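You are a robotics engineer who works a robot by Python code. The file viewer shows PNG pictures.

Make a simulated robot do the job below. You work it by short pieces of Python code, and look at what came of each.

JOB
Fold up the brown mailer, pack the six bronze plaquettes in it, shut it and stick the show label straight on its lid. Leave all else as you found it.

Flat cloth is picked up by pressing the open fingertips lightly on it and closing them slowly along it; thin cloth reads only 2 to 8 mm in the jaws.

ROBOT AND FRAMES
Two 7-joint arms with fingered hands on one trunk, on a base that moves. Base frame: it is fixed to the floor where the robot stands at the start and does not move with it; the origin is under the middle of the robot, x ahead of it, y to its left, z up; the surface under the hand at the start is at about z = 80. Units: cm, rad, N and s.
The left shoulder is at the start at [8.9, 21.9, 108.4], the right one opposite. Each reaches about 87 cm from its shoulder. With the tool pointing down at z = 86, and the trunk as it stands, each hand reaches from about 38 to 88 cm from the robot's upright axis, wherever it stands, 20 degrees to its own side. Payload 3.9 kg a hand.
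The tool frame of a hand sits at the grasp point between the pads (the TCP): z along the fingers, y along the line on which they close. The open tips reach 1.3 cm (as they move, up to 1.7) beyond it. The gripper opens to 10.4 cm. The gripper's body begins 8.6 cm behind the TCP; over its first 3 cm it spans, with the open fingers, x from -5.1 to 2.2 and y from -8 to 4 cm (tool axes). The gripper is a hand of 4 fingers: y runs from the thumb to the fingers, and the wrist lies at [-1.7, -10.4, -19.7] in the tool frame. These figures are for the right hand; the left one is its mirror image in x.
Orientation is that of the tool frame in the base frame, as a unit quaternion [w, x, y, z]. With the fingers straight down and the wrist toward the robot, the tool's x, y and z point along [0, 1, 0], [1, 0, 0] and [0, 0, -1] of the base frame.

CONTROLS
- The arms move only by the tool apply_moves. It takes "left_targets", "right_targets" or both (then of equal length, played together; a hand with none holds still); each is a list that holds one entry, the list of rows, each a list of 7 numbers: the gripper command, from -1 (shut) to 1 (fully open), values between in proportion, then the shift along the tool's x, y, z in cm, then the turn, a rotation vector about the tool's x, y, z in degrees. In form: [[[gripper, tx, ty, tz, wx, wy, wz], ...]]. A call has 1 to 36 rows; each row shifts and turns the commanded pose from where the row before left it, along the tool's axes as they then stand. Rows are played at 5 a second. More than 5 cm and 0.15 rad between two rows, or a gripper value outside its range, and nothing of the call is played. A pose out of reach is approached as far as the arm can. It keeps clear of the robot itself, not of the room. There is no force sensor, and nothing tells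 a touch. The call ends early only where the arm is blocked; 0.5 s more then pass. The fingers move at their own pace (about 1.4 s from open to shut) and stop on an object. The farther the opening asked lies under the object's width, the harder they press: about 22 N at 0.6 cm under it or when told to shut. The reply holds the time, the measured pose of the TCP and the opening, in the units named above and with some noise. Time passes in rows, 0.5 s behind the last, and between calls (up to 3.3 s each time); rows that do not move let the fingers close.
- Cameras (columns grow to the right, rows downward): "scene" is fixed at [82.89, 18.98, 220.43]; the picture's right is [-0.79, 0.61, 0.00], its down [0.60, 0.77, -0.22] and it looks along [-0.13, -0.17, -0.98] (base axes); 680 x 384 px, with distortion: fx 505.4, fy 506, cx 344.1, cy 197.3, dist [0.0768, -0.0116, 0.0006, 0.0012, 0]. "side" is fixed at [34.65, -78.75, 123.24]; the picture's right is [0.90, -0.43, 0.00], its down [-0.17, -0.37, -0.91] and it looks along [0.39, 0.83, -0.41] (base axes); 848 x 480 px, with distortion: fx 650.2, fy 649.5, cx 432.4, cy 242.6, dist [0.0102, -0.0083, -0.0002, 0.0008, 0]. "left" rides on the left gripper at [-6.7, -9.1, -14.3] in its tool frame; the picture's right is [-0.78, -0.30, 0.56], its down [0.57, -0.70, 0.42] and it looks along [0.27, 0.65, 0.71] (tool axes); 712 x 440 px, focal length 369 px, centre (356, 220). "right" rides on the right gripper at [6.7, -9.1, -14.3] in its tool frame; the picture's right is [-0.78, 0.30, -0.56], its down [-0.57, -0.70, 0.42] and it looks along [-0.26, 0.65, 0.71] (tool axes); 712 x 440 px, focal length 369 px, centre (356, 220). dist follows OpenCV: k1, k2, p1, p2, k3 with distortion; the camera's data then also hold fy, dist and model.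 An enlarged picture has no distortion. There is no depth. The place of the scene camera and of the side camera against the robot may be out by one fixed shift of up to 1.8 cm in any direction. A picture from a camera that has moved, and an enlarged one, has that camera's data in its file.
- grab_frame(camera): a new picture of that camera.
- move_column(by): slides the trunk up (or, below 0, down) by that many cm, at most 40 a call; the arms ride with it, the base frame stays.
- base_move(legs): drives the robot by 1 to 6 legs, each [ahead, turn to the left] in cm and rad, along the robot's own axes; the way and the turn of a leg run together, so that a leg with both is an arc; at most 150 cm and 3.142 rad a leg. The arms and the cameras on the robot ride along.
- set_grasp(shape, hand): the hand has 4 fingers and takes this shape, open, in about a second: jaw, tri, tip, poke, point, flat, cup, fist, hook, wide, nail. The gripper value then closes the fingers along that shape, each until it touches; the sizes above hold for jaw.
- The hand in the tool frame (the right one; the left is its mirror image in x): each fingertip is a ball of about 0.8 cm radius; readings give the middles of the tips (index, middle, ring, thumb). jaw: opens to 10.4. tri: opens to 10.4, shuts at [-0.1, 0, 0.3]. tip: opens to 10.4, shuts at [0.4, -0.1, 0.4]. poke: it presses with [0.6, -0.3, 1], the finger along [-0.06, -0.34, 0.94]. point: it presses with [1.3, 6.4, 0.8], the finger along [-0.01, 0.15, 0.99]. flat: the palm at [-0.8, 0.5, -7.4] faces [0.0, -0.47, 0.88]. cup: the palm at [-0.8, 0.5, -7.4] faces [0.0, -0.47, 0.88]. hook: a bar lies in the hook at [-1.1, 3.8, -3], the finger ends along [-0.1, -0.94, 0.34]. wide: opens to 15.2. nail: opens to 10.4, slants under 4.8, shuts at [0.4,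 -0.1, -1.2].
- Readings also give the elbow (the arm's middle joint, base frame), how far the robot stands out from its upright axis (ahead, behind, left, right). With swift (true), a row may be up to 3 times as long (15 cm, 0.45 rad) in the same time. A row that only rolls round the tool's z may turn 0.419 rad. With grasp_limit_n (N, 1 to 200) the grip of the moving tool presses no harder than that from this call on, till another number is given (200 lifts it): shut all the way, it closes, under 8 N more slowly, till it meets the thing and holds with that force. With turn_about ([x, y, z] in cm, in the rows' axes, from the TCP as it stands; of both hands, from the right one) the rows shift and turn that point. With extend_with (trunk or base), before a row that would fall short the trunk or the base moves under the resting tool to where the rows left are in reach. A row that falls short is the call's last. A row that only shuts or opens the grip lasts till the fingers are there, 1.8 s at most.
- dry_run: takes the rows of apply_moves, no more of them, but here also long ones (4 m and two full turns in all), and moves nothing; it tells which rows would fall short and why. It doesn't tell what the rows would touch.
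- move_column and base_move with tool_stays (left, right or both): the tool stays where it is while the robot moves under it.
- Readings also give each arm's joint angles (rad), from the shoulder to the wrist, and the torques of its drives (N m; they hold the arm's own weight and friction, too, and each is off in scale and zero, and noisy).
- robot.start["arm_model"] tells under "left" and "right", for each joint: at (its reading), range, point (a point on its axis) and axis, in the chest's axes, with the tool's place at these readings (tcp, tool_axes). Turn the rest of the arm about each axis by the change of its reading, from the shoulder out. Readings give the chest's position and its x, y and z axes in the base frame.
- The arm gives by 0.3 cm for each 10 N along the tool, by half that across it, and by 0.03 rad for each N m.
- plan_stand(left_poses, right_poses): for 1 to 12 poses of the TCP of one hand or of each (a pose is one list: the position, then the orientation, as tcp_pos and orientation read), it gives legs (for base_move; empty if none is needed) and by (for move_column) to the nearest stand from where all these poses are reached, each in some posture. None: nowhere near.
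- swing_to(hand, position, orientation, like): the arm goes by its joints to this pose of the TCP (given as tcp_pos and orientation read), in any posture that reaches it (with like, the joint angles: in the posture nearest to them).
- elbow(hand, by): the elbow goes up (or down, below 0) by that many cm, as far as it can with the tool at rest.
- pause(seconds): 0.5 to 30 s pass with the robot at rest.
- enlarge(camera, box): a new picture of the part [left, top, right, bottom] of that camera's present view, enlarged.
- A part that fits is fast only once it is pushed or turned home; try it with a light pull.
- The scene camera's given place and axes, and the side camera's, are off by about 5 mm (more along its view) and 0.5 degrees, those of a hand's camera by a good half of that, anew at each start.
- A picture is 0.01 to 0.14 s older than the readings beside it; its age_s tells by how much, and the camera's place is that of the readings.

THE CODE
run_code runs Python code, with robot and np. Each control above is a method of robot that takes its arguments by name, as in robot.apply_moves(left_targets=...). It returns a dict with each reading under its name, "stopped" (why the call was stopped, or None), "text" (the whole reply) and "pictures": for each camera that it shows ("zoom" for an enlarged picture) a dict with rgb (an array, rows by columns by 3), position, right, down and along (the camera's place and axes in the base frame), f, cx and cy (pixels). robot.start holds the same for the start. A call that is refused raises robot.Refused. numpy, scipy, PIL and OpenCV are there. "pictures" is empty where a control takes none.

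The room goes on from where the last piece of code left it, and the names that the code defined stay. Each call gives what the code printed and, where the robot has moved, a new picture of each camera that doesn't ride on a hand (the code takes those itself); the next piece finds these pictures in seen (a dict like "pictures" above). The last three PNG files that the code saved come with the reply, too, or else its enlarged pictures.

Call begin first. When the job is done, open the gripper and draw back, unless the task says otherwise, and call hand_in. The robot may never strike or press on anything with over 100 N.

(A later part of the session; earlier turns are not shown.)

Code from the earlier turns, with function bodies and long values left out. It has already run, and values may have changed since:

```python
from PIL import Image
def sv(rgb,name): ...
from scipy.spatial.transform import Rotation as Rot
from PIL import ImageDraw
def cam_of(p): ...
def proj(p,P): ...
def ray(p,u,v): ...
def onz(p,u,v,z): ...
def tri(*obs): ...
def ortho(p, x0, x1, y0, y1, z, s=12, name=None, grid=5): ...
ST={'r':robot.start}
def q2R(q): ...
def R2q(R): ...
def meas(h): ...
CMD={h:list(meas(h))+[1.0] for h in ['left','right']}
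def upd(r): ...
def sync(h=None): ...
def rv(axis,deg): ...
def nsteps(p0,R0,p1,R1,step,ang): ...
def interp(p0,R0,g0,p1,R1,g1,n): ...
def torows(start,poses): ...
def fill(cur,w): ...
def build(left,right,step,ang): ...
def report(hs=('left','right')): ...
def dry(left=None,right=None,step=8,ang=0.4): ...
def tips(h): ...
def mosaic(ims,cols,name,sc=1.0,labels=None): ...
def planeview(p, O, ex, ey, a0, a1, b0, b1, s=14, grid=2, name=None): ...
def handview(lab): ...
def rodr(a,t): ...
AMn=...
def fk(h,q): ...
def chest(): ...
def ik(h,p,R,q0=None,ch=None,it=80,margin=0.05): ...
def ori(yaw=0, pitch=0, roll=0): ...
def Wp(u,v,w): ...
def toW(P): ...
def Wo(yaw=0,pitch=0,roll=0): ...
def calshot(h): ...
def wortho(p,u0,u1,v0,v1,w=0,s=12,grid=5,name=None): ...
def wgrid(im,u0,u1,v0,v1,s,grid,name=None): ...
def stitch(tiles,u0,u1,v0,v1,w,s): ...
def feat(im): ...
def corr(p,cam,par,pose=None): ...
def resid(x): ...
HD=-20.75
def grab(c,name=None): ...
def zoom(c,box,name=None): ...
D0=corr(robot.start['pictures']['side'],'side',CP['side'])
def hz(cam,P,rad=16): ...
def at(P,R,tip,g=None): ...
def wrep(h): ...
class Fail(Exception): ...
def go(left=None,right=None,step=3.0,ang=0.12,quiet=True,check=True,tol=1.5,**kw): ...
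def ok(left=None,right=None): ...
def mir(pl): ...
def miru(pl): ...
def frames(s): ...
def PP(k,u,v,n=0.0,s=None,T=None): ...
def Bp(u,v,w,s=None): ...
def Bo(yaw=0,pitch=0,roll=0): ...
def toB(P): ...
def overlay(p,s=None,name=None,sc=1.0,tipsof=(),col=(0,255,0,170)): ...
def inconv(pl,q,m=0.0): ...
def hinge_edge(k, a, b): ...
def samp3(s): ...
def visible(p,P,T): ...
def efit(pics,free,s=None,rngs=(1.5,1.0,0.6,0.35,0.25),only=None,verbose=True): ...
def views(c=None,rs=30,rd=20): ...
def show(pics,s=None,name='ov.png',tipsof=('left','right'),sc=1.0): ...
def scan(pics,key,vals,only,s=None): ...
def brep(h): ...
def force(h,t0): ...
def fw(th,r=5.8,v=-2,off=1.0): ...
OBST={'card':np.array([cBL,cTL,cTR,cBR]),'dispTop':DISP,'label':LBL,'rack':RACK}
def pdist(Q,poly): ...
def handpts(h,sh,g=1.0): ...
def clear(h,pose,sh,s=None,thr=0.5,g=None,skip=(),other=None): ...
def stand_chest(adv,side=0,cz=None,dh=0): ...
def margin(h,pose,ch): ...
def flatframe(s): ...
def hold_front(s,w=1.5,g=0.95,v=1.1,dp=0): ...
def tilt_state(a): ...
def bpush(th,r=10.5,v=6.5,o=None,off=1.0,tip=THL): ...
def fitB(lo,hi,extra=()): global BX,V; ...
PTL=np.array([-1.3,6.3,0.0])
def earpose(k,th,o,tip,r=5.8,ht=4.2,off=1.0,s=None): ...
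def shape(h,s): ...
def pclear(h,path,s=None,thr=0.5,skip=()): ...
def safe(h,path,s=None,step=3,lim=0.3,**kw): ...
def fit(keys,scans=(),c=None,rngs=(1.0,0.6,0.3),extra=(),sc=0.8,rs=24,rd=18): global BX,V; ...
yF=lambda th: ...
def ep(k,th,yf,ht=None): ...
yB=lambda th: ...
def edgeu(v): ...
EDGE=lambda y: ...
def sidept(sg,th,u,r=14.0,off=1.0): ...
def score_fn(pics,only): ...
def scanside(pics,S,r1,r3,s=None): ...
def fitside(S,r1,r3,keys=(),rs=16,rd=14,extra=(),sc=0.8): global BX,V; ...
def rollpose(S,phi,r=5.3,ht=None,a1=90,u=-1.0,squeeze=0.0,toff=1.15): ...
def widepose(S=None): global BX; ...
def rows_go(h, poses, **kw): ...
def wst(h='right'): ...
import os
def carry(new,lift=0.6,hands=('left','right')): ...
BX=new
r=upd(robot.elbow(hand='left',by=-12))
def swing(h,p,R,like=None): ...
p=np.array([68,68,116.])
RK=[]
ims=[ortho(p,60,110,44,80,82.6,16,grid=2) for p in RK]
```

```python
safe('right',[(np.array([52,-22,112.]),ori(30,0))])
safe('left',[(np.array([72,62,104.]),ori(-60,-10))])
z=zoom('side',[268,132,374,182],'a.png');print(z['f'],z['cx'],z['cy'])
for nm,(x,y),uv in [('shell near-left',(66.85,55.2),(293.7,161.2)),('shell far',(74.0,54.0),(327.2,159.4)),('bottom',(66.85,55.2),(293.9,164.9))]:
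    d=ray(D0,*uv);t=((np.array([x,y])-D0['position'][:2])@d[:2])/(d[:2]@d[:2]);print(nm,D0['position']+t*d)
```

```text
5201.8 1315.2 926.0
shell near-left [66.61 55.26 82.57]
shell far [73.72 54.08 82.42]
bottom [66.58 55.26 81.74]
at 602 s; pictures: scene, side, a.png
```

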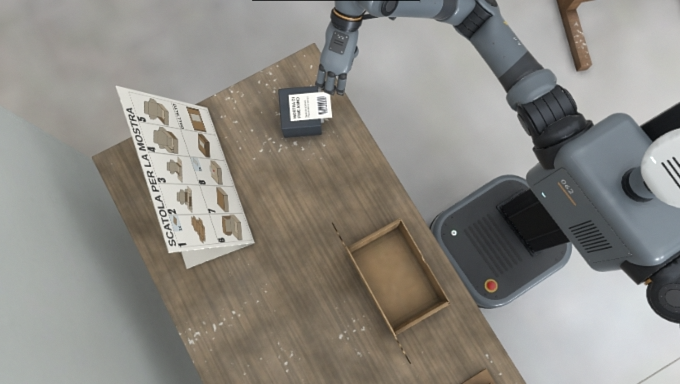

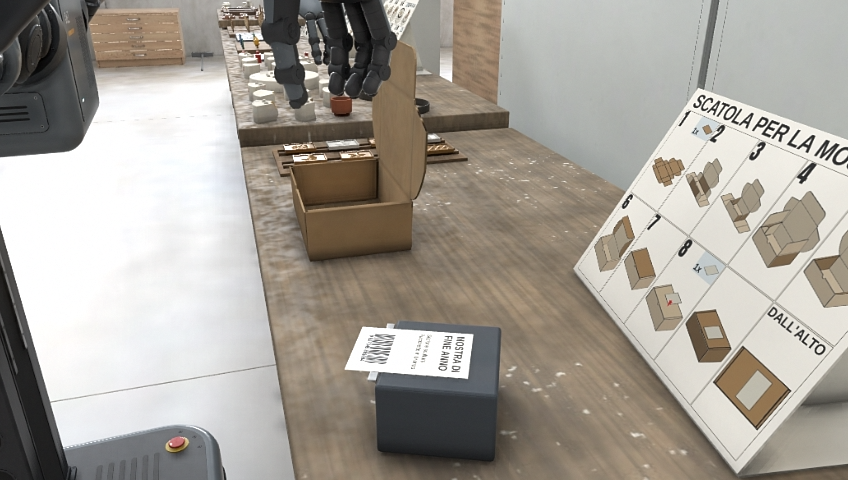

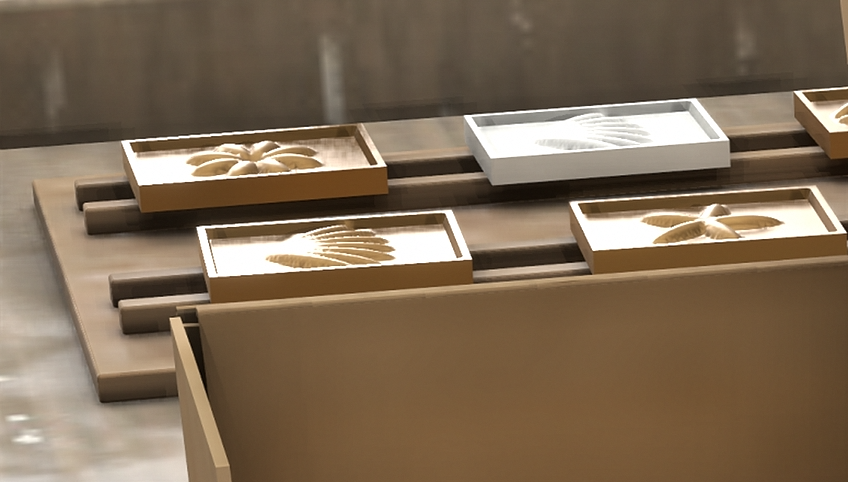

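```python
PQ={'shell':(70.45,56.85,-10.1),'star':(80.75,54.95,-10.1),'grapes':(89.55,54.1,-7.4),'waves':(99.5,52.75,-7.7),'wheat':(90.95,64.15,-7.7),'flower':(70.85,66.9,-7.6)}
path=[(np.array([34,-12,100.]),ori(75,20)),(np.array([36,-6,80.]),ori(75,35))]
print(ok(right=path),pclear('right',path))
safe('right',path)
a=grab('right','a.png');print(a['position'],a['along'])
safe('right',[path[0],(np.array([46,-18,110.]),ori(40,0))]);report()
```

```text
OK {}
[ 25.72 -19.87  86.49] [ 0.5   0.84 -0.22]
left tcp [ 72.    61.97 103.95] err [ 0.   -0.03 -0.05] rot err [0.2 0.1 0. ] w 9.73 q [ 0.92  1.69 -0.62  1.98  2.01 -1.29 -0.36]
right tcp [ 46.05 -18.1  110.02] err [ 0.05 -0.1   0.02] rot err [-0.1  0.2  0.2] w 3.78 q [-0.84  1.33  1.37  1.92  2.16 -1.66 -0.67]
at 614 s; pictures: scene, side, a.png
```

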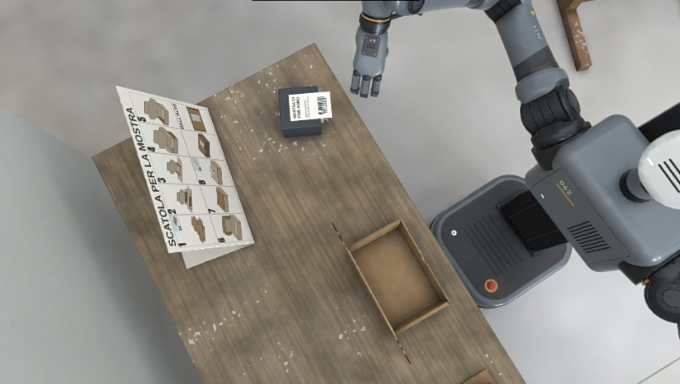

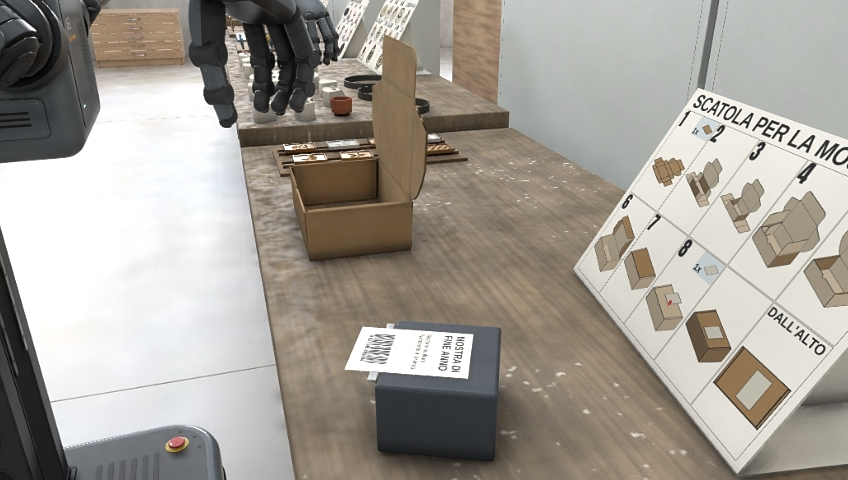

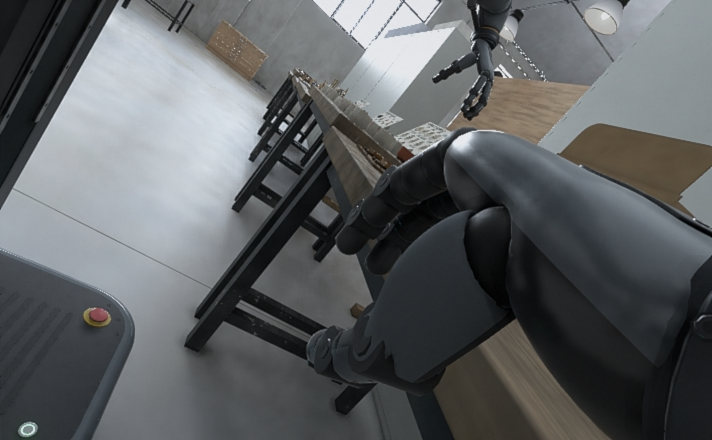

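```python
print('leg',onz(a,192,348,0))
shape('left','tri');go(left=[(None,None,0.0)]);go(left=[(None,)]);print(ST['r']['left_width'],ST['r']['left_fingertips'])
def pickpose(n,dz=0,g=0.25,du=0.0,roll=0):
    x,y,yaw=PQ[n];R=rv([0,0,1],yaw)@rv([0,1,0],-roll)@ori(-90,0);P=np.array([x,y,82.28+dz])+rv([0,0,1],yaw)@[du,0,0]
    return (P-R@np.array([0.05,0,0.35]),R,g)
def placepose(u,v,dz=0,g=-1,du=0.0,roll=0):
    R=rv([0,0,1],HD+BX['yaw'])@rv([0,1,0],-roll)@ori(-90,0);return (Bp(u+du,v,1.22+dz)-R@np.array([0.05,0,0.35]),R,g)
poses=[pickpose(n) for n in PQ]+[pickpose('waves',14)]+[placepose(u,v,dz) for u,v,dz in [(-3.8,-5.2,0),(3.6,-5.2,0),(-3.8,6,0),(-3.8,6,12)]]
for adv in [9,12,15]:
    for cz in [105,113]:
        print(adv,cz,np.array([margin('left',p,stand_chest(adv,0,cz)) for p in poses]))
print(rv([0,1,0],-5)@ori(-90,0)@np.array([0,0,-20.]))
```

```text
leg [64.14 71.49  0.  ]
5.17 [[-0.99, 3.32, 0.38], [1.03, 3.43, 0.4], [3.02, -0.75, -5.36], [0.04, -3.52, 0.33]]
9 105 [ 0.32  0.53  0.48 -0.06  0.35  0.5  -0.13  0.38  0.63  0.17  0.17]
9 113 [ 0.36  0.63  0.56 -0.16  0.43  0.54 -0.04  0.47  0.71  0.25  0.15]
12 105 [0.23 0.56 0.51 0.4  0.38 0.41 0.28 0.3  0.53 0.08 0.08]
12 113 [0.27 0.61 0.59 0.46 0.46 0.45 0.34 0.39 0.61 0.17 0.06]
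15 105 [0.14 0.45 0.53 0.44 0.41 0.32 0.28 0.24 0.44 0.   0.  ]
15 113 [0.19 0.5  0.62 0.52 0.5  0.37 0.37 0.32 0.52 0.09 0.  ]
[-1.74  0.   19.92]
at 620 s; pictures: scene, side
```

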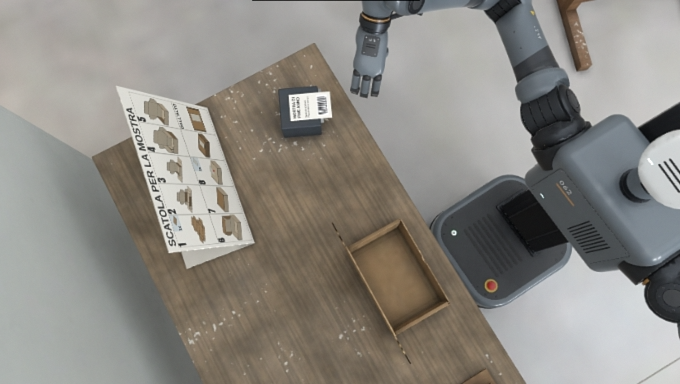

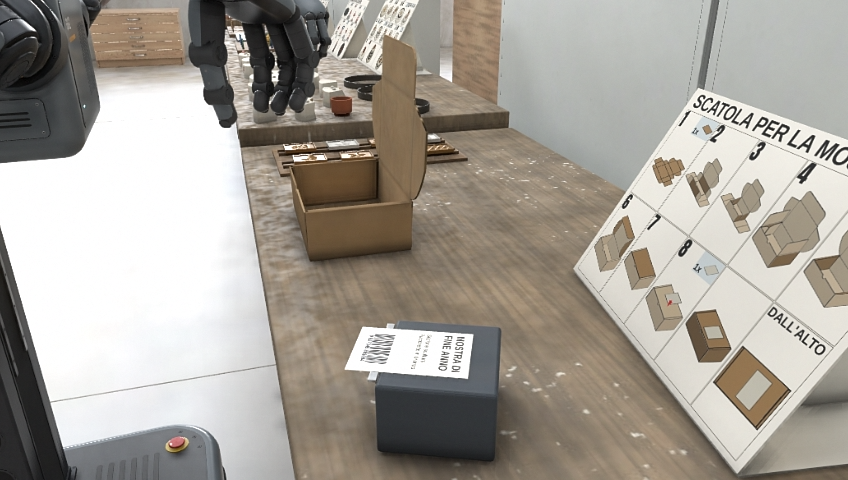

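```python
_hp=handpts
def handpts(h,sh,g=1.0):
    if sh!='tri': return _hp(h,sh,g)
    N,P,r=_hp(h,'jaw',g);N2,P2,r2=_hp(h,'tip',g);m=np.char.startswith(N,'ring');P=P.copy();P[m]=P2[m];return N,P,r
OBST['rack']=np.array([[62.96,53.27,80.8],[104.79,47.23,80.8],[108,68,80.8],[66.22,74.14,80.8]])
OBST['bench2']=np.array([[58,79,88],[118,71,88],[125,120,88],[65,128,88.]])
r=upd(robot.base_move(legs=[[11,0]]));print(r['stopped'],r['robot x, y, heading']);sync()
ps=pickpose('waves',6,roll=3)
safe('left',[(ps[0]+[0,0,8],ps[1],ps[2]),ps]);report(['left'])
def checkpic(n,name='a.png'):
    a=grab('left');x,y,yaw=PQ[n];I=Image.fromarray(a['rgb']);D=ImageDraw.Draw(I)
    C=[np.array([x,y,82.5])+rv([0,0,1],yaw)@[i*3.5,j*2.5,0] for i,j in((1,1),(1,-1),(-1,-1),(-1,1),(1,1))]
    D.line([tuple(q) for q in proj(a,C)],fill=(0,255,0))
    for t in proj(a,tips('left')): D.ellipse([t[0]-2,t[1]-2,t[0]+2,t[1]+2],fill=(255,255,0))
    if name:I.save(name)
    return I
checkpic('waves')
```

```text
None [29.21, 34.38, -0.092]
left tcp [99.45 52.67 88.39] err [ 0.02 -0.09 -0.24] rot err [-0.1  0.1 -0.1] w 6.43 q [ 1.16  0.78 -0.8   0.88  1.84 -1.5  -1.38]
at 624 s; pictures: scene, side, a.png
```

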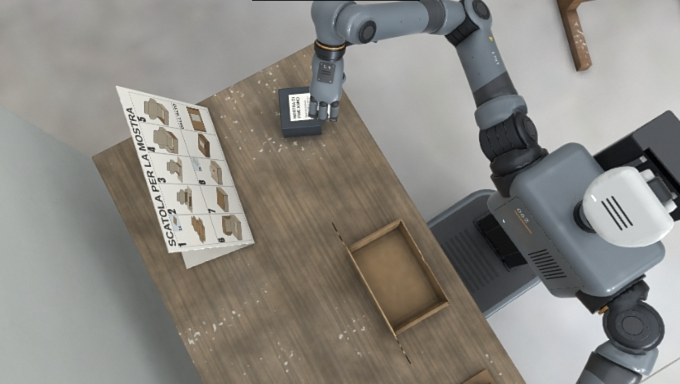

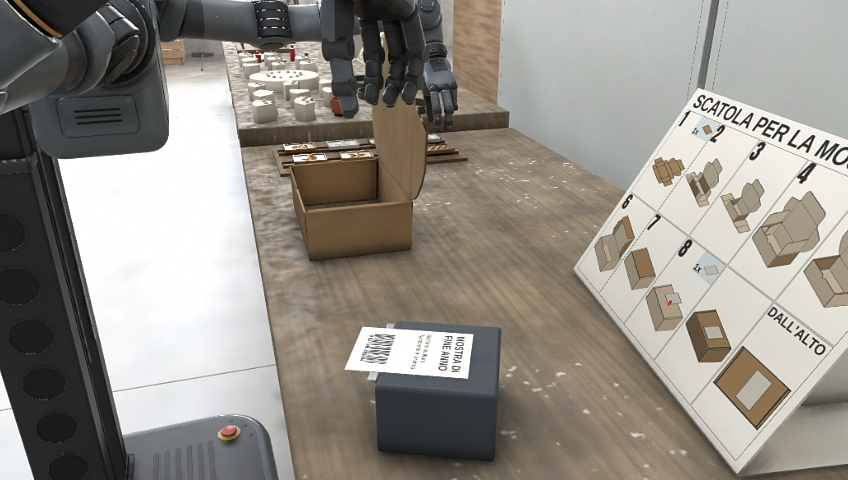

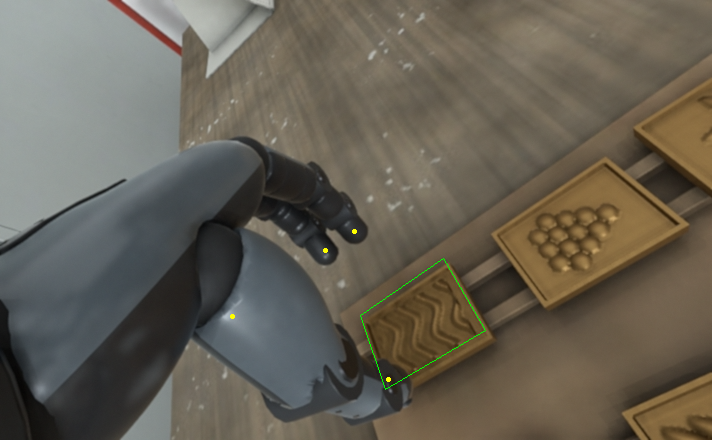

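```python
def resync(h,n=3):
    Ps=[];Rs=[]
    for k in range(n):
        upd(robot.pause(seconds=0.5));p,R=meas(h);Ps.append(p);Rs.append(R)
    CMD[h][0]=np.mean(Ps,0);CMD[h][1]=Rot.from_matrix(Rs).mean().as_matrix()
def pick(n,du=0.0,roll=3):
    go(left=[pickpose(n,2.5,du=du,roll=roll)],step=1.5);resync('left')
    go(left=[pickpose(n,0,du=du,roll=roll)],step=0.7);print('tips z',tips('left')[[0,1,3],2])
    go(left=[(None,None,-1)],grasp_limit_n=20);go(left=[(None,)]);print('width',ST['r']['left_width'],'tips z',tips('left')[[0,1,3],2])
    go(left=[(CMD['left'][0]+[0,0,3],)],step=0.6);print('width',ST['r']['left_width'])
pick('waves')
a=grab('left');b=hz('side',meas('left')[0],9)
mosaic([a['rgb'],b['rgb']],2,'a.png',0.9)
```

```text
tips z [82.25 82.46 82.44]
width 4.2 tips z [82.11 82.25 82.27]
width 4.17
at 631 s; pictures: scene, side, a.png
```

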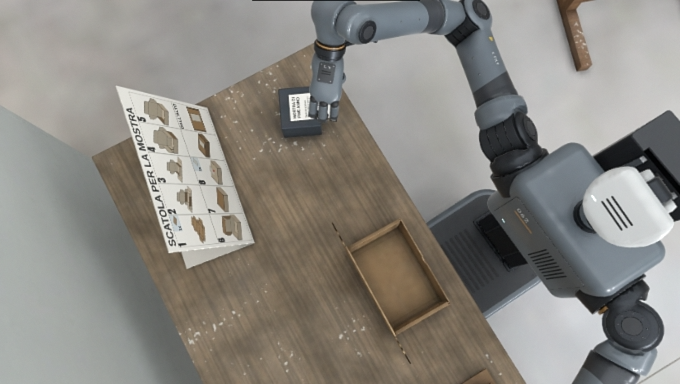

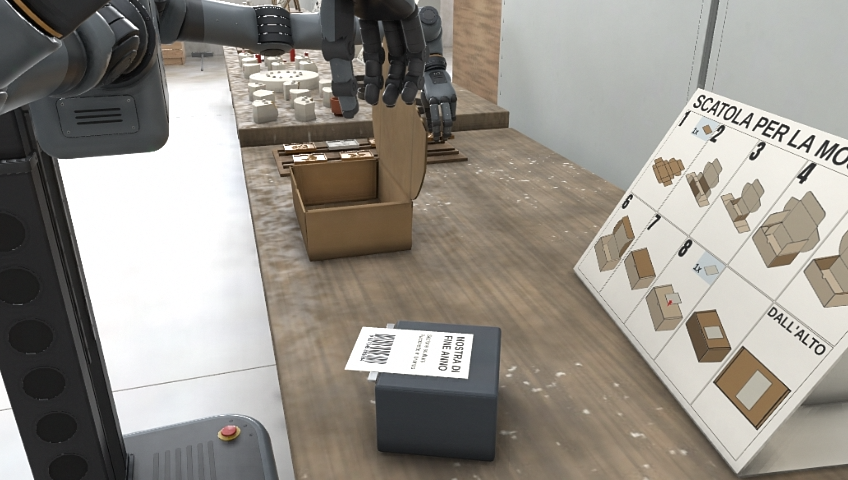

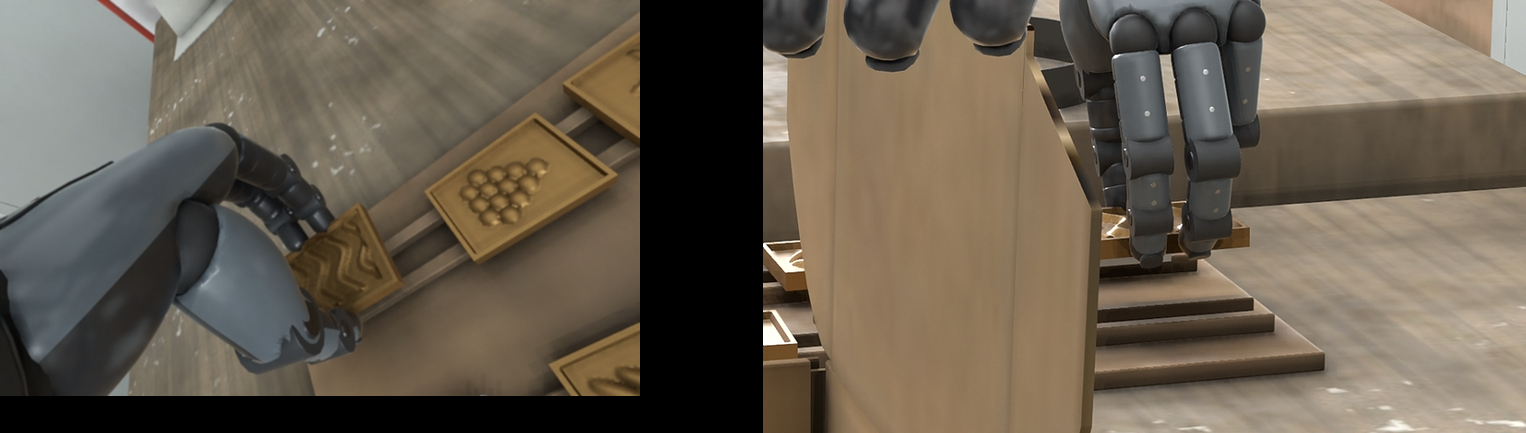

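```python
def tobox(u,v,du=0.0,roll=3,uin=None):
    uin=u*0.6 if uin is None else uin
    p,R,g=CMD['left']
    path=[(np.array([p[0],p[1],92.]),),placepose(-1,24,10.5,du=du,roll=roll),placepose(min(uin,0),v+0.3,10.5,du=du,roll=roll),placepose(uin,v+0.3,8,du=du,roll=roll),placepose(uin,v,2.0,du=du,roll=roll)]
    c=pclear('left',[(a[0],a[1] if len(a)>1 else None,-0.1) for a in path]);print(c)
    if c and min(c.values())<-0.6: raise Fail('clearance')
    go(left=path[:3],step=2.2,ang=0.06);go(left=path[3:],step=1.2);resync('left',2)
    print('width',ST['r']['left_width'])
tobox(-3.8,-5.2)
a=grab('left');b=hz('scene',Bp(0,-2,2),11)
mosaic([a['rgb'],overlay(b,tipsof=['left'])],2,'a.png',0.9);brep('left')
```

```text
{'mid-R3': 0.4, 'mid-R2': 0.5}
width 4.14
left tcpB [-2.07 -5.21  3.4 ] err [0.   0.01 0.  ] w 4.14 tipsB [[-2.9, -8.1, 2.9], [-1.0, -8.2, 3.1], [0.5, -4.8, 10.0], [-2.1, -2.0, 3.1]]
at 641 s; pictures: scene, side, a.png
```

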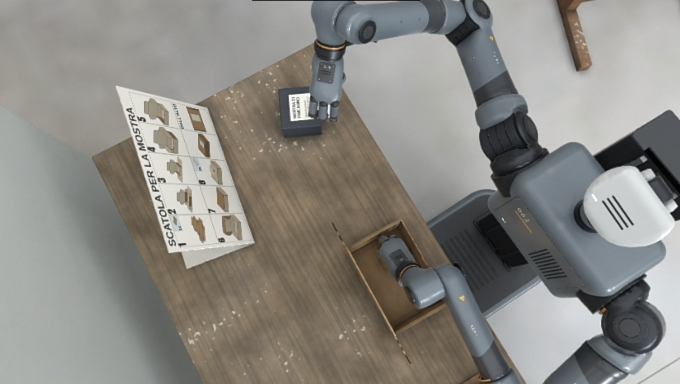

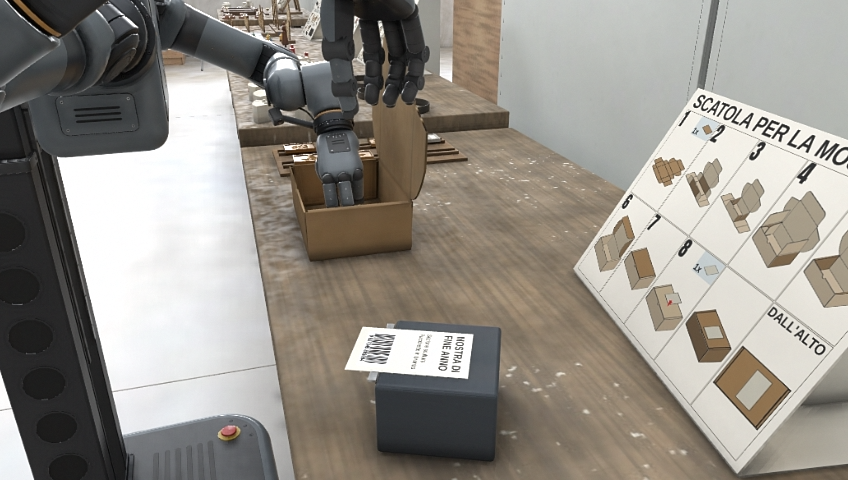

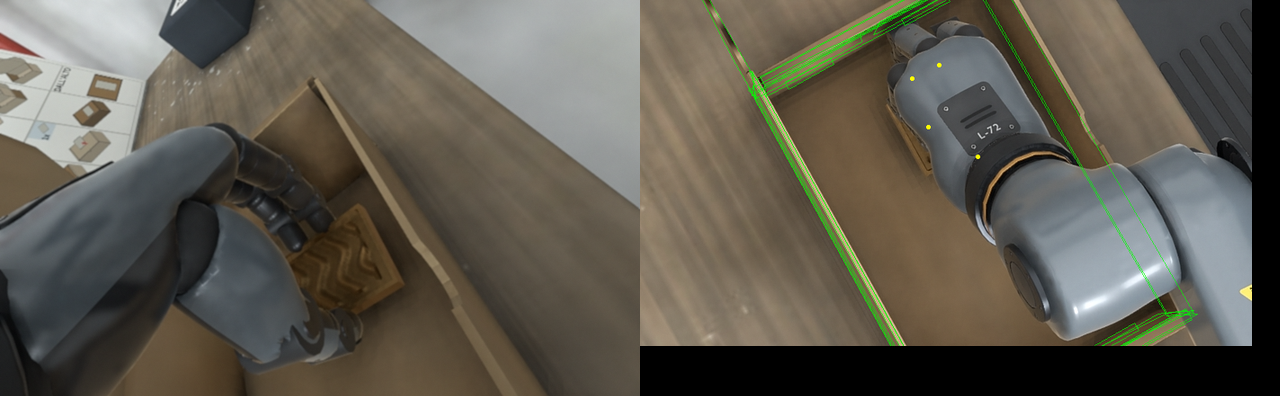

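```python
print([toB(onz(a,x/0.9,y/0.9,83.3)) for x,y in [(361,203),(403,288)]])
def setdown(u,v,du=0.0,roll=3,gopen=0.12):
    go(left=[placepose(u,v,1.0,du=du,roll=roll)],step=0.7)
    go(left=[placepose(u,v,0.0,du=du,roll=roll)],step=0.3);wst('left')
    go(left=[(None,None,gopen)]);go(left=[(None,)]);wst('left')
    go(left=[(CMD['left'][0]+[0,0,2.5],)],step=0.6)
setdown(-3.7,-5.2)
go(left=[placepose(-2,-4,10.5,g=0.25,roll=3),placepose(-1,24,11,g=0.25,roll=3)],step=2.5)
def boxtop(name='a.png',w=1.2):
    z=hz('scene',Bp(0,0,2),11)
    return planeview(z,Bp(0,0,w),Bp(0,-1,0)-Bp(0,0,0),Bp(-1,0,0)-Bp(0,0,0),-15,15,-11,11,24,2,name)
fit(['u','v','yaw','F','B','Lid'],rs=20);os.remove('ov.png');boxtop()
```

```text
[array([-5.65, -7.32,  3.3 ]), array([-5.55, -1.91,  3.3 ])]
4.15 [[-4.59, -7.95, 1.27], [-2.66, -8.04, 1.41], [-1.16, -4.65, 8.37], [-3.85, -1.99, 1.5]] err [-0.01  0.14  0.18]
5.85 [[-4.72, -8.7, 1.2], [-2.63, -8.74, 1.33], [-0.99, -4.3, 7.3], [-3.78, -1.22, 1.43]] err [0.01 0.16 0.15]
{'u': 0.86, 'v': 6.03, 'yaw': 11.8, 'F': 88.9, 'B': 85.4, 'Lid': 2.9} n [226, 198] med 0.032
at 650 s; pictures: scene, side, a.png
```

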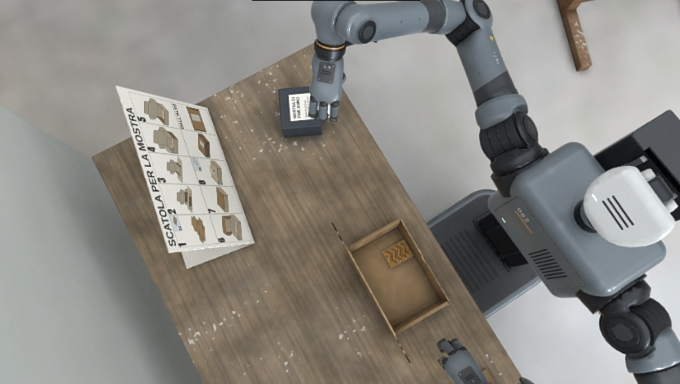

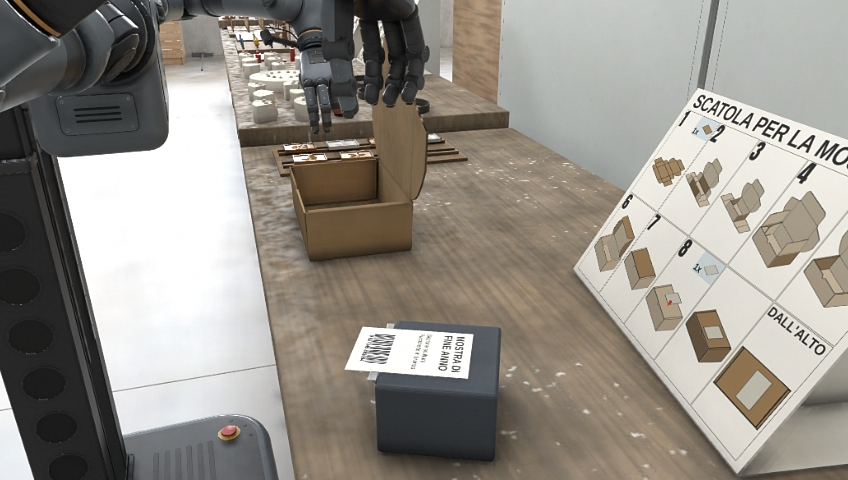

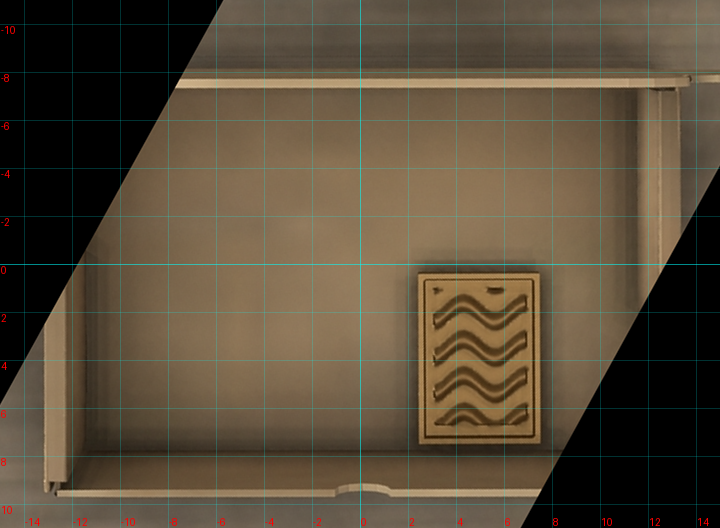

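```python
def torack(n,du=0.0,roll=3):
    ps=pickpose(n,9.5,du=du,roll=roll);safe('left',[ps],step=3)
def fetch(n,du=0.0,roll=3):
    torack(n,du,roll);pick(n,du,roll)
    if not 3.8<ST['r']['left_width']<5.2: raise Fail('grip')
    return grab('left')
a=fetch('grapes',-0.6,4)
tobox(3.6,-5.1,du=-0.6,roll=4,uin=2.6)
b=grab('left');c=hz('side',Bp(3,0,10),16)
mosaic([a['rgb'],b['rgb'],c['rgb']],3,'a.png',0.65);brep('left')
```

```text
tips z [82.11 82.22 82.4 ]
width 4.22 tips z [82.17 82.29 82.32]
width 4.16
{'mid-R3': 0.5}
width 4.07
left tcpB [ 2.06 -5.15  3.49] err [0. 0. 0.] w 4.07 tipsB [[1.2, -8.0, 3.0], [3.2, -8.0, 3.1], [4.5, -4.7, 10.1], [1.9, -2.0, 3.2]]
at 669 s; pictures: scene, side, a.png
```

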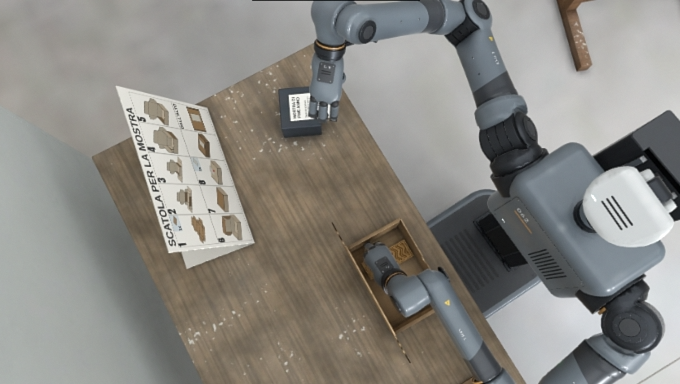

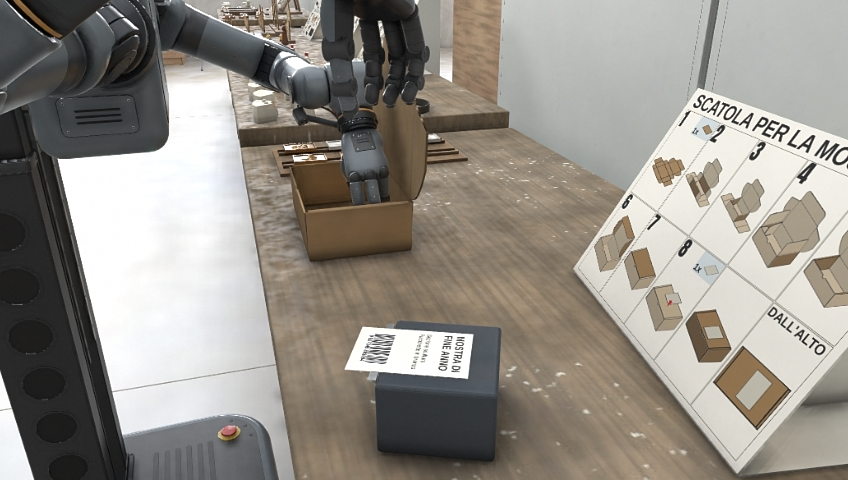

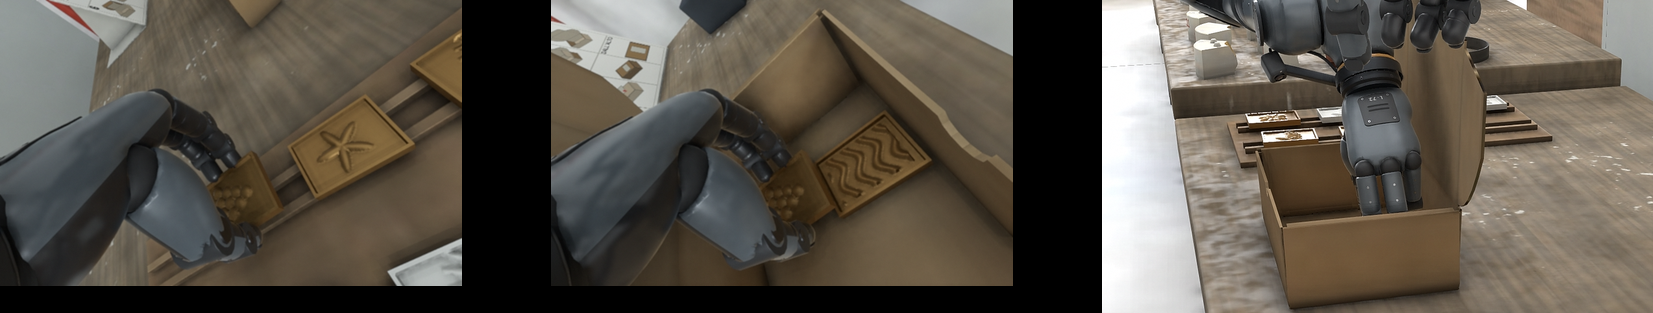

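```python
setdown(3.8,-5.1,du=-0.6,roll=4)
def thumbpose(u,v,w=1.3,roll=4,pitch=17,g=-0.6):
    R=rv([0,0,1],HD+BX['yaw'])@rv([0,1,0],-roll)@ori(-90,pitch);return at(Bp(u,v,w),R,[0,-(0.85+(g+1)*2.6),0.3],g)
for u,roll in ((3.4,7),(-3.9,0)):
    for v in (-0.8,-5.3): print(clear('left',thumbpose(u,v,roll=roll),'tri'))
go(left=[thumbpose(3.4,-0.5,4,roll=7)],step=1);go(left=[thumbpose(3.4,-0.5,1.35,roll=7)],step=0.6);wst('left')
go(left=[thumbpose(3.4,-5.25,1.35,roll=7)],step=0.35);wst('left')
go(left=[thumbpose(3.4,-3,1.6,roll=7),thumbpose(3,-1,4,roll=5),thumbpose(-3.9,-0.3,4,roll=0),thumbpose(-3.9,-0.3,1.35,roll=0)],step=1)
go(left=[thumbpose(-3.9,-5.25,1.35,roll=0)],step=0.35);wst('left')
go(left=[thumbpose(-3.9,-3,1.8,roll=0),placepose(-2,-2,10.5,g=0.25,roll=3),placepose(-1,24,11,g=0.25,roll=3)],step=2)
fit(['u','v','yaw','F','B','Lid'],rs=20);os.remove('ov.png')
def boxtop(name='a.png',w=1.2):
    z=hz('scene',Bp(0,0,2),15)
    return planeview(z,Bp(0,0,w),Bp(0,-1,0)-Bp(0,0,0),Bp(-1,0,0)-Bp(0,0,0),-15,15,-11,11,20,2,name)
boxtop()
```

```text
4.07 [[2.07, -7.97, 1.27], [4.15, -7.99, 1.38], [5.45, -4.67, 8.37], [2.97, -2.03, 1.46]] err [-0.13  0.02  0.16]
6.07 [[2.04, -9.07, 1.19], [4.08, -8.74, 1.4], [5.64, -4.47, 7.26], [3.03, -1.25, 1.37]] err [-0.15 -0.01  0.09]
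{'thTip-base': 0.2}
{'thTip-base': 0.2, 'mid-R3': 0.4}
{'thTip-base': 0.2}
{'thTip-base': 0.2, 'mid-R3': 0.4}
2.07 [[2.51, -4.01, 2.31], [4.34, -3.97, 2.49], [5.73, 0.07, 7.57], [3.47, -0.38, 1.43]] err [0.03 0.11 0.07]
2.21 [[2.54, -8.79, 2.33], [4.37, -8.75, 2.51], [5.74, -4.69, 7.58], [3.5, -5.17, 1.43]] err [0.06 0.07 0.08]
2.17 [[-4.93, -8.84, 2.39], [-3.09, -8.81, 2.34], [-1.09, -4.75, 7.21], [-4.09, -5.22, 1.39]] err [-0.23  0.02  0.04]
{'u': 0.88, 'v': 6.06, 'yaw': 11.7, 'F': 88.8, 'B': 84.7, 'Lid': 4.5} n [226, 196] med 0.044
at 692 s; pictures: scene, side, a.png
```

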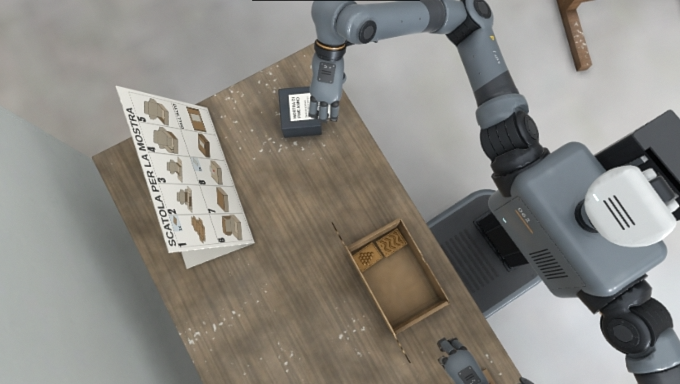

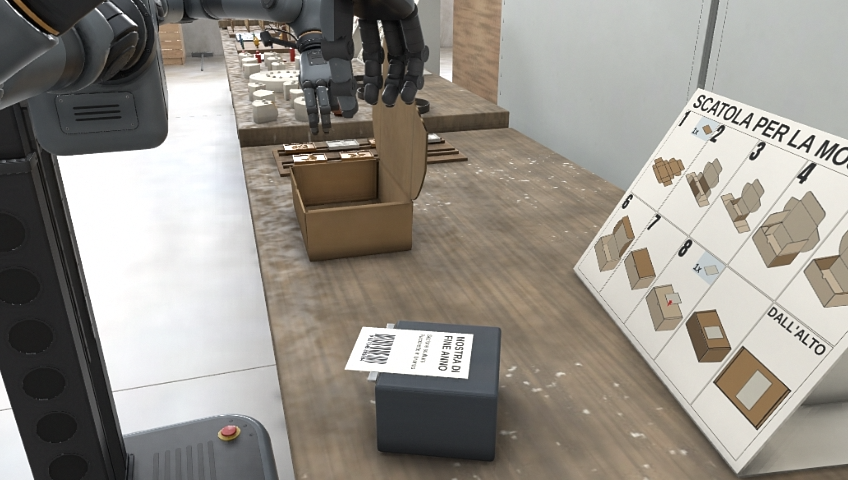

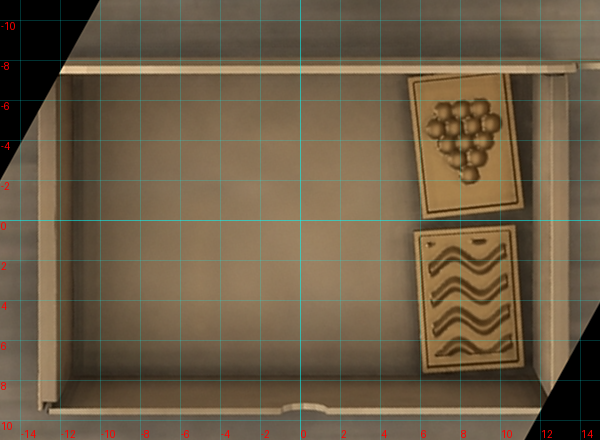

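```python
go(left=[placepose(-2,20,13,g=0.25)],step=3);shape('left','point')
def ptpose(u,v,w,yaw=-90,pitch=0,roll=0):
    R=rv([0,0,1],HD+BX['yaw'])@rv([0,1,0],-roll)@ori(yaw,pitch);return at(Bp(u,v,w),R,PTL)
path=[ptpose(-3.6,-6,10.5),ptpose(-3.6,-8.2,3.0)]
print(pclear('left',path));safe('left',path,step=2,lim=0.1);resync('left',2)
go(left=[ptpose(-3.6,-8.2,2.3)],step=0.4);t0=np.array(ST['r']['left_joint torques'])
for w in (1.9,1.5,1.2): go(left=[ptpose(-3.6,-8.2,w)],step=0.3);wst('left');print(force('left',t0))
go(left=[ptpose(-2.1,-7.4,1.2)],step=0.25);wst('left')
go(left=[ptpose(-2.1,-7.4,3),ptpose(-3,-4,10.5),ptpose(-3,16,13)],step=2)
fit(['u','v','yaw','F','B','Lid'],rs=20);os.remove('ov.png');boxtop()
```

```text
{}
9.58 [[-3.51, -8.2, 2.04], [-1.07, -1.13, 7.33], [0.91, -0.82, 7.98], [-3.88, -4.89, 4.49]] err [ 0.14 -0.01 -0.08]
[1.4 0.5 1.7]
0.0 [[-3.6, -8.42, 1.6], [-1.16, -1.19, 7.04], [0.83, -0.88, 7.68], [-3.99, -4.96, 4.22]] err [ 0.04 -0.1   0.03]
[ 1.7 -0.2  3.9]
0.0 [[-3.58, -8.43, 1.64], [-1.16, -1.16, 7.04], [0.82, -0.84, 7.68], [-3.98, -4.95, 4.23]] err [ 0.05 -0.11  0.33]
[0.9 0.6 7. ]
0.0 [[-2.19, -7.92, 1.63], [0.26, -0.66, 6.86], [2.24, -0.36, 7.49], [-2.6, -4.44, 4.08]] err [-0.06 -0.41  0.16]
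{'u': 0.9, 'v': 6.04, 'yaw': 11.8, 'F': 88.7, 'B': 84.5, 'Lid': 4.8} n [223, 197] med 0.038
at 708 s; pictures: scene, side, a.png
```

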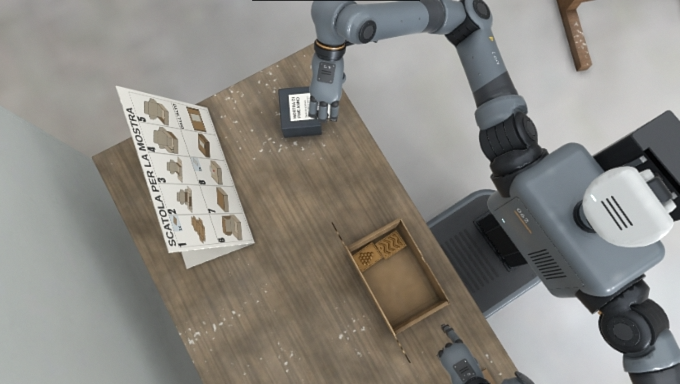

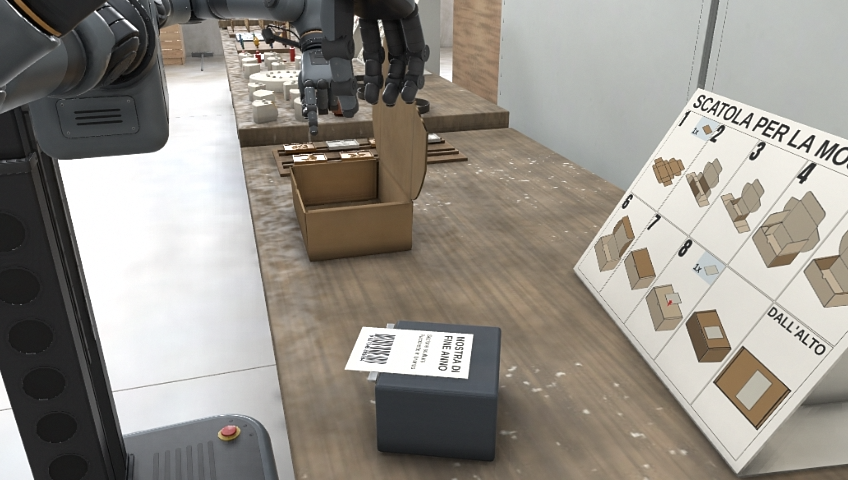

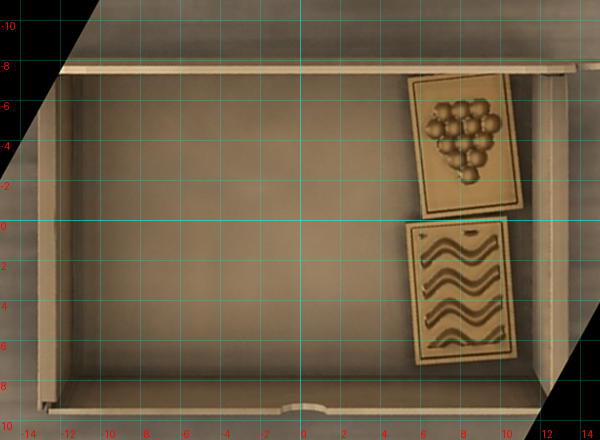

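```python
def drag(u,v,du,dv,yaw=-90,roll=0,press=1.1):
    path=[ptpose(u,v,3.2,yaw,0,roll)];c=pclear('left',path)
    if c and min(c.values())<0: raise Fail(str(c))
    go(left=path,step=1.5);go(left=[ptpose(u,v,2.0,yaw,0,roll)],step=0.6);go(left=[ptpose(u,v,press,yaw,0,roll)],step=0.3)
    go(left=[ptpose(u+du,v+dv,press,yaw,0,roll)],step=0.2);wst('left')
    go(left=[ptpose(u+du*0.8,v+dv*0.8,3.2,yaw,0,roll)],step=0.7)
go(left=[ptpose(-1,-5,10.5,-85,0,5)],step=3)
drag(1.6,-8.0,0.6,1.2,-85,6)
drag(-1.8,-7.6,1.6,0.3,-90,0)
go(left=[ptpose(-3,-4,10.5),ptpose(-3,16,13)],step=2)
fit(['u','v','yaw','F','B','Lid'],rs=20);os.remove('ov.png');boxtop()
```

```text
0.0 [[2.11, -7.42, 1.67], [3.38, 0.17, 7.02], [5.25, 0.65, 7.86], [1.18, -3.87, 4.02]] err [-0.   -0.41  0.27]
0.0 [[-0.64, -7.89, 1.47], [1.93, -0.64, 6.92], [3.91, -0.34, 7.55], [-0.95, -4.42, 4.15]] err [-0.3  -0.5   0.32]
{'u': 0.89, 'v': 6.01, 'yaw': 11.7, 'F': 88.9, 'B': 85.1, 'Lid': 3.4} n [227, 198] med 0.04
at 726 s; pictures: scene, side, a.png
```

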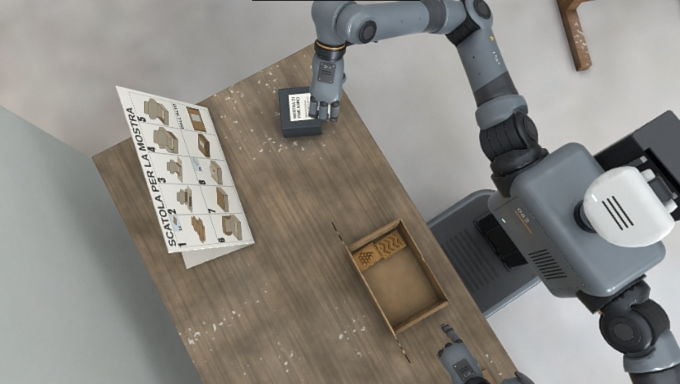

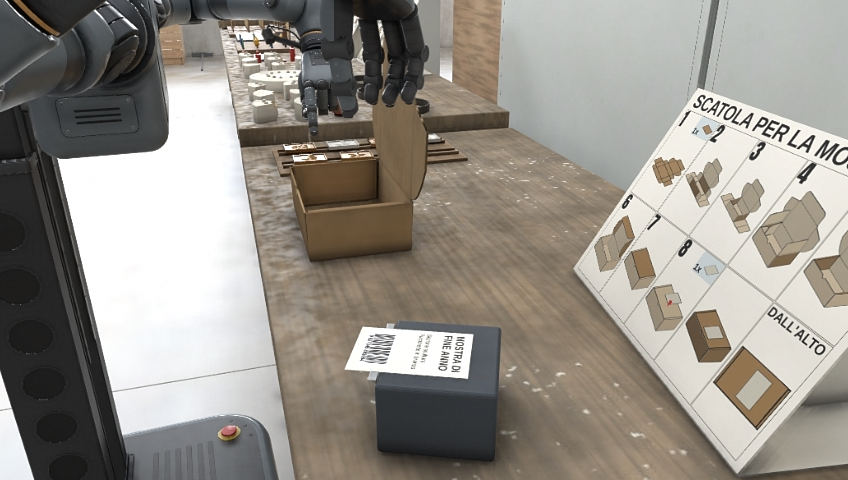

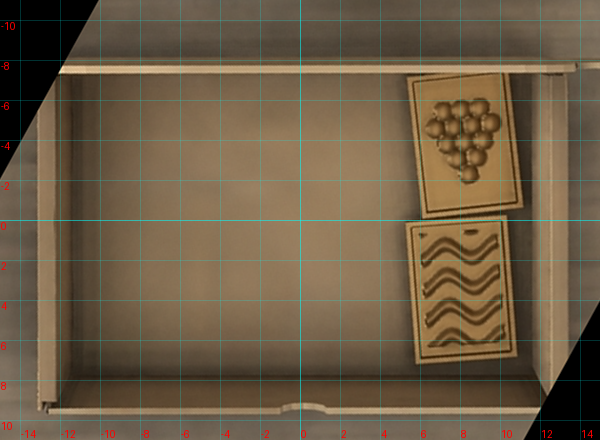

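```python
go(left=[ptpose(-1,-5,10.5,-85,0,5)],step=3)
drag(2.2,-8.8,0.0,1.7,-85,6,press=0.6)
go(left=[ptpose(-3,-4,10.5),ptpose(-3,16,13)],step=2)
boxtop()
```

```text
0.0 [[2.28, -7.74, 1.62], [3.47, -0.22, 6.97], [5.34, 0.29, 7.8], [1.3, -4.31, 4.02]] err [ 0.09 -0.56  0.73]
at 739 s; pictures: scene, side, a.png
```

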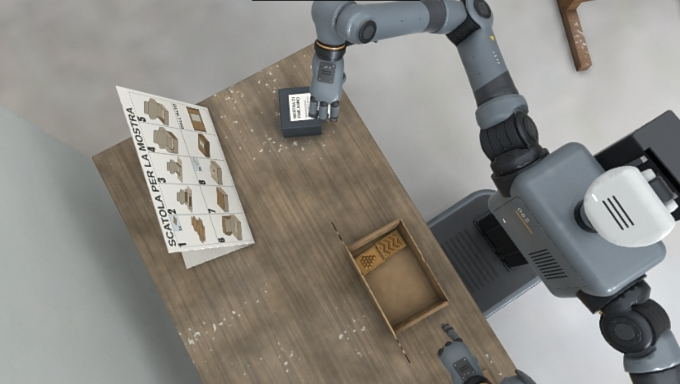

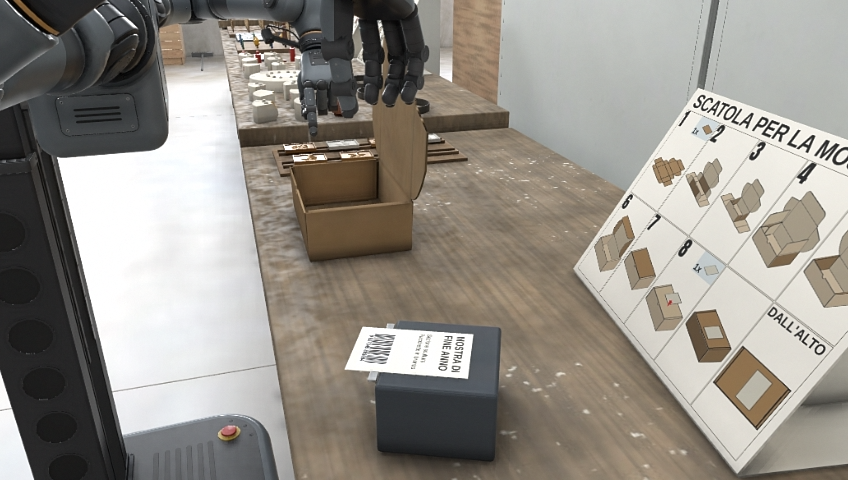

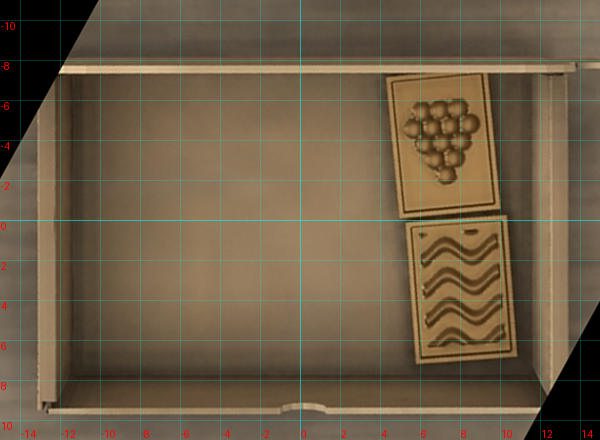

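```python
def drag(u,v,du,dv,yaw=-90,roll=0,press=0.6,dyaw=0):
    path=[ptpose(u,v,3.2,yaw,0,roll)];c=pclear('left',path)
    if c and min(c.values())<0: raise Fail(str(c))
    go(left=path,step=1.5);go(left=[ptpose(u,v,2.0,yaw,0,roll)],step=0.6);go(left=[ptpose(u,v,press,yaw,0,roll)],step=0.3)
    go(left=[ptpose(u+du,v+dv,press,yaw+dyaw,0,roll)],step=0.2,ang=0.02);wst('left')
    go(left=[ptpose(u+du*0.8,v+dv*0.8,3.2,yaw+dyaw,0,roll)],step=0.7)
go(left=[ptpose(-1,-5,10.5,-75,0,7)],step=3)
drag(3.0,-7.2,0.6,-0.8,-75,8,dyaw=-8)
drag(-3.0,-7.9,1.3,0.0,-85,0,dyaw=-6)
go(left=[ptpose(-3,-4,10.5),ptpose(-3,16,13)],step=2)
fit(['u','v','yaw','F','B','Lid'],rs=20);os.remove('ov.png');boxtop()
```

```text
0.0 [[3.48, -8.33, 1.62], [4.25, -0.81, 6.93], [6.07, -0.24, 7.82], [2.32, -5.01, 3.95]] err [-0.07 -0.36  0.7 ]
0.0 [[-1.94, -8.53, 1.6], [0.71, -1.14, 6.68], [2.7, -0.87, 7.31], [-2.23, -4.91, 3.97]] err [-0.15 -0.43  0.6 ]
{'u': 0.96, 'v': 6.0, 'yaw': 11.8, 'F': 88.6, 'B': 84.8, 'Lid': 4.5} n [219, 197] med 0.037
at 760 s; pictures: scene, side, a.png
```

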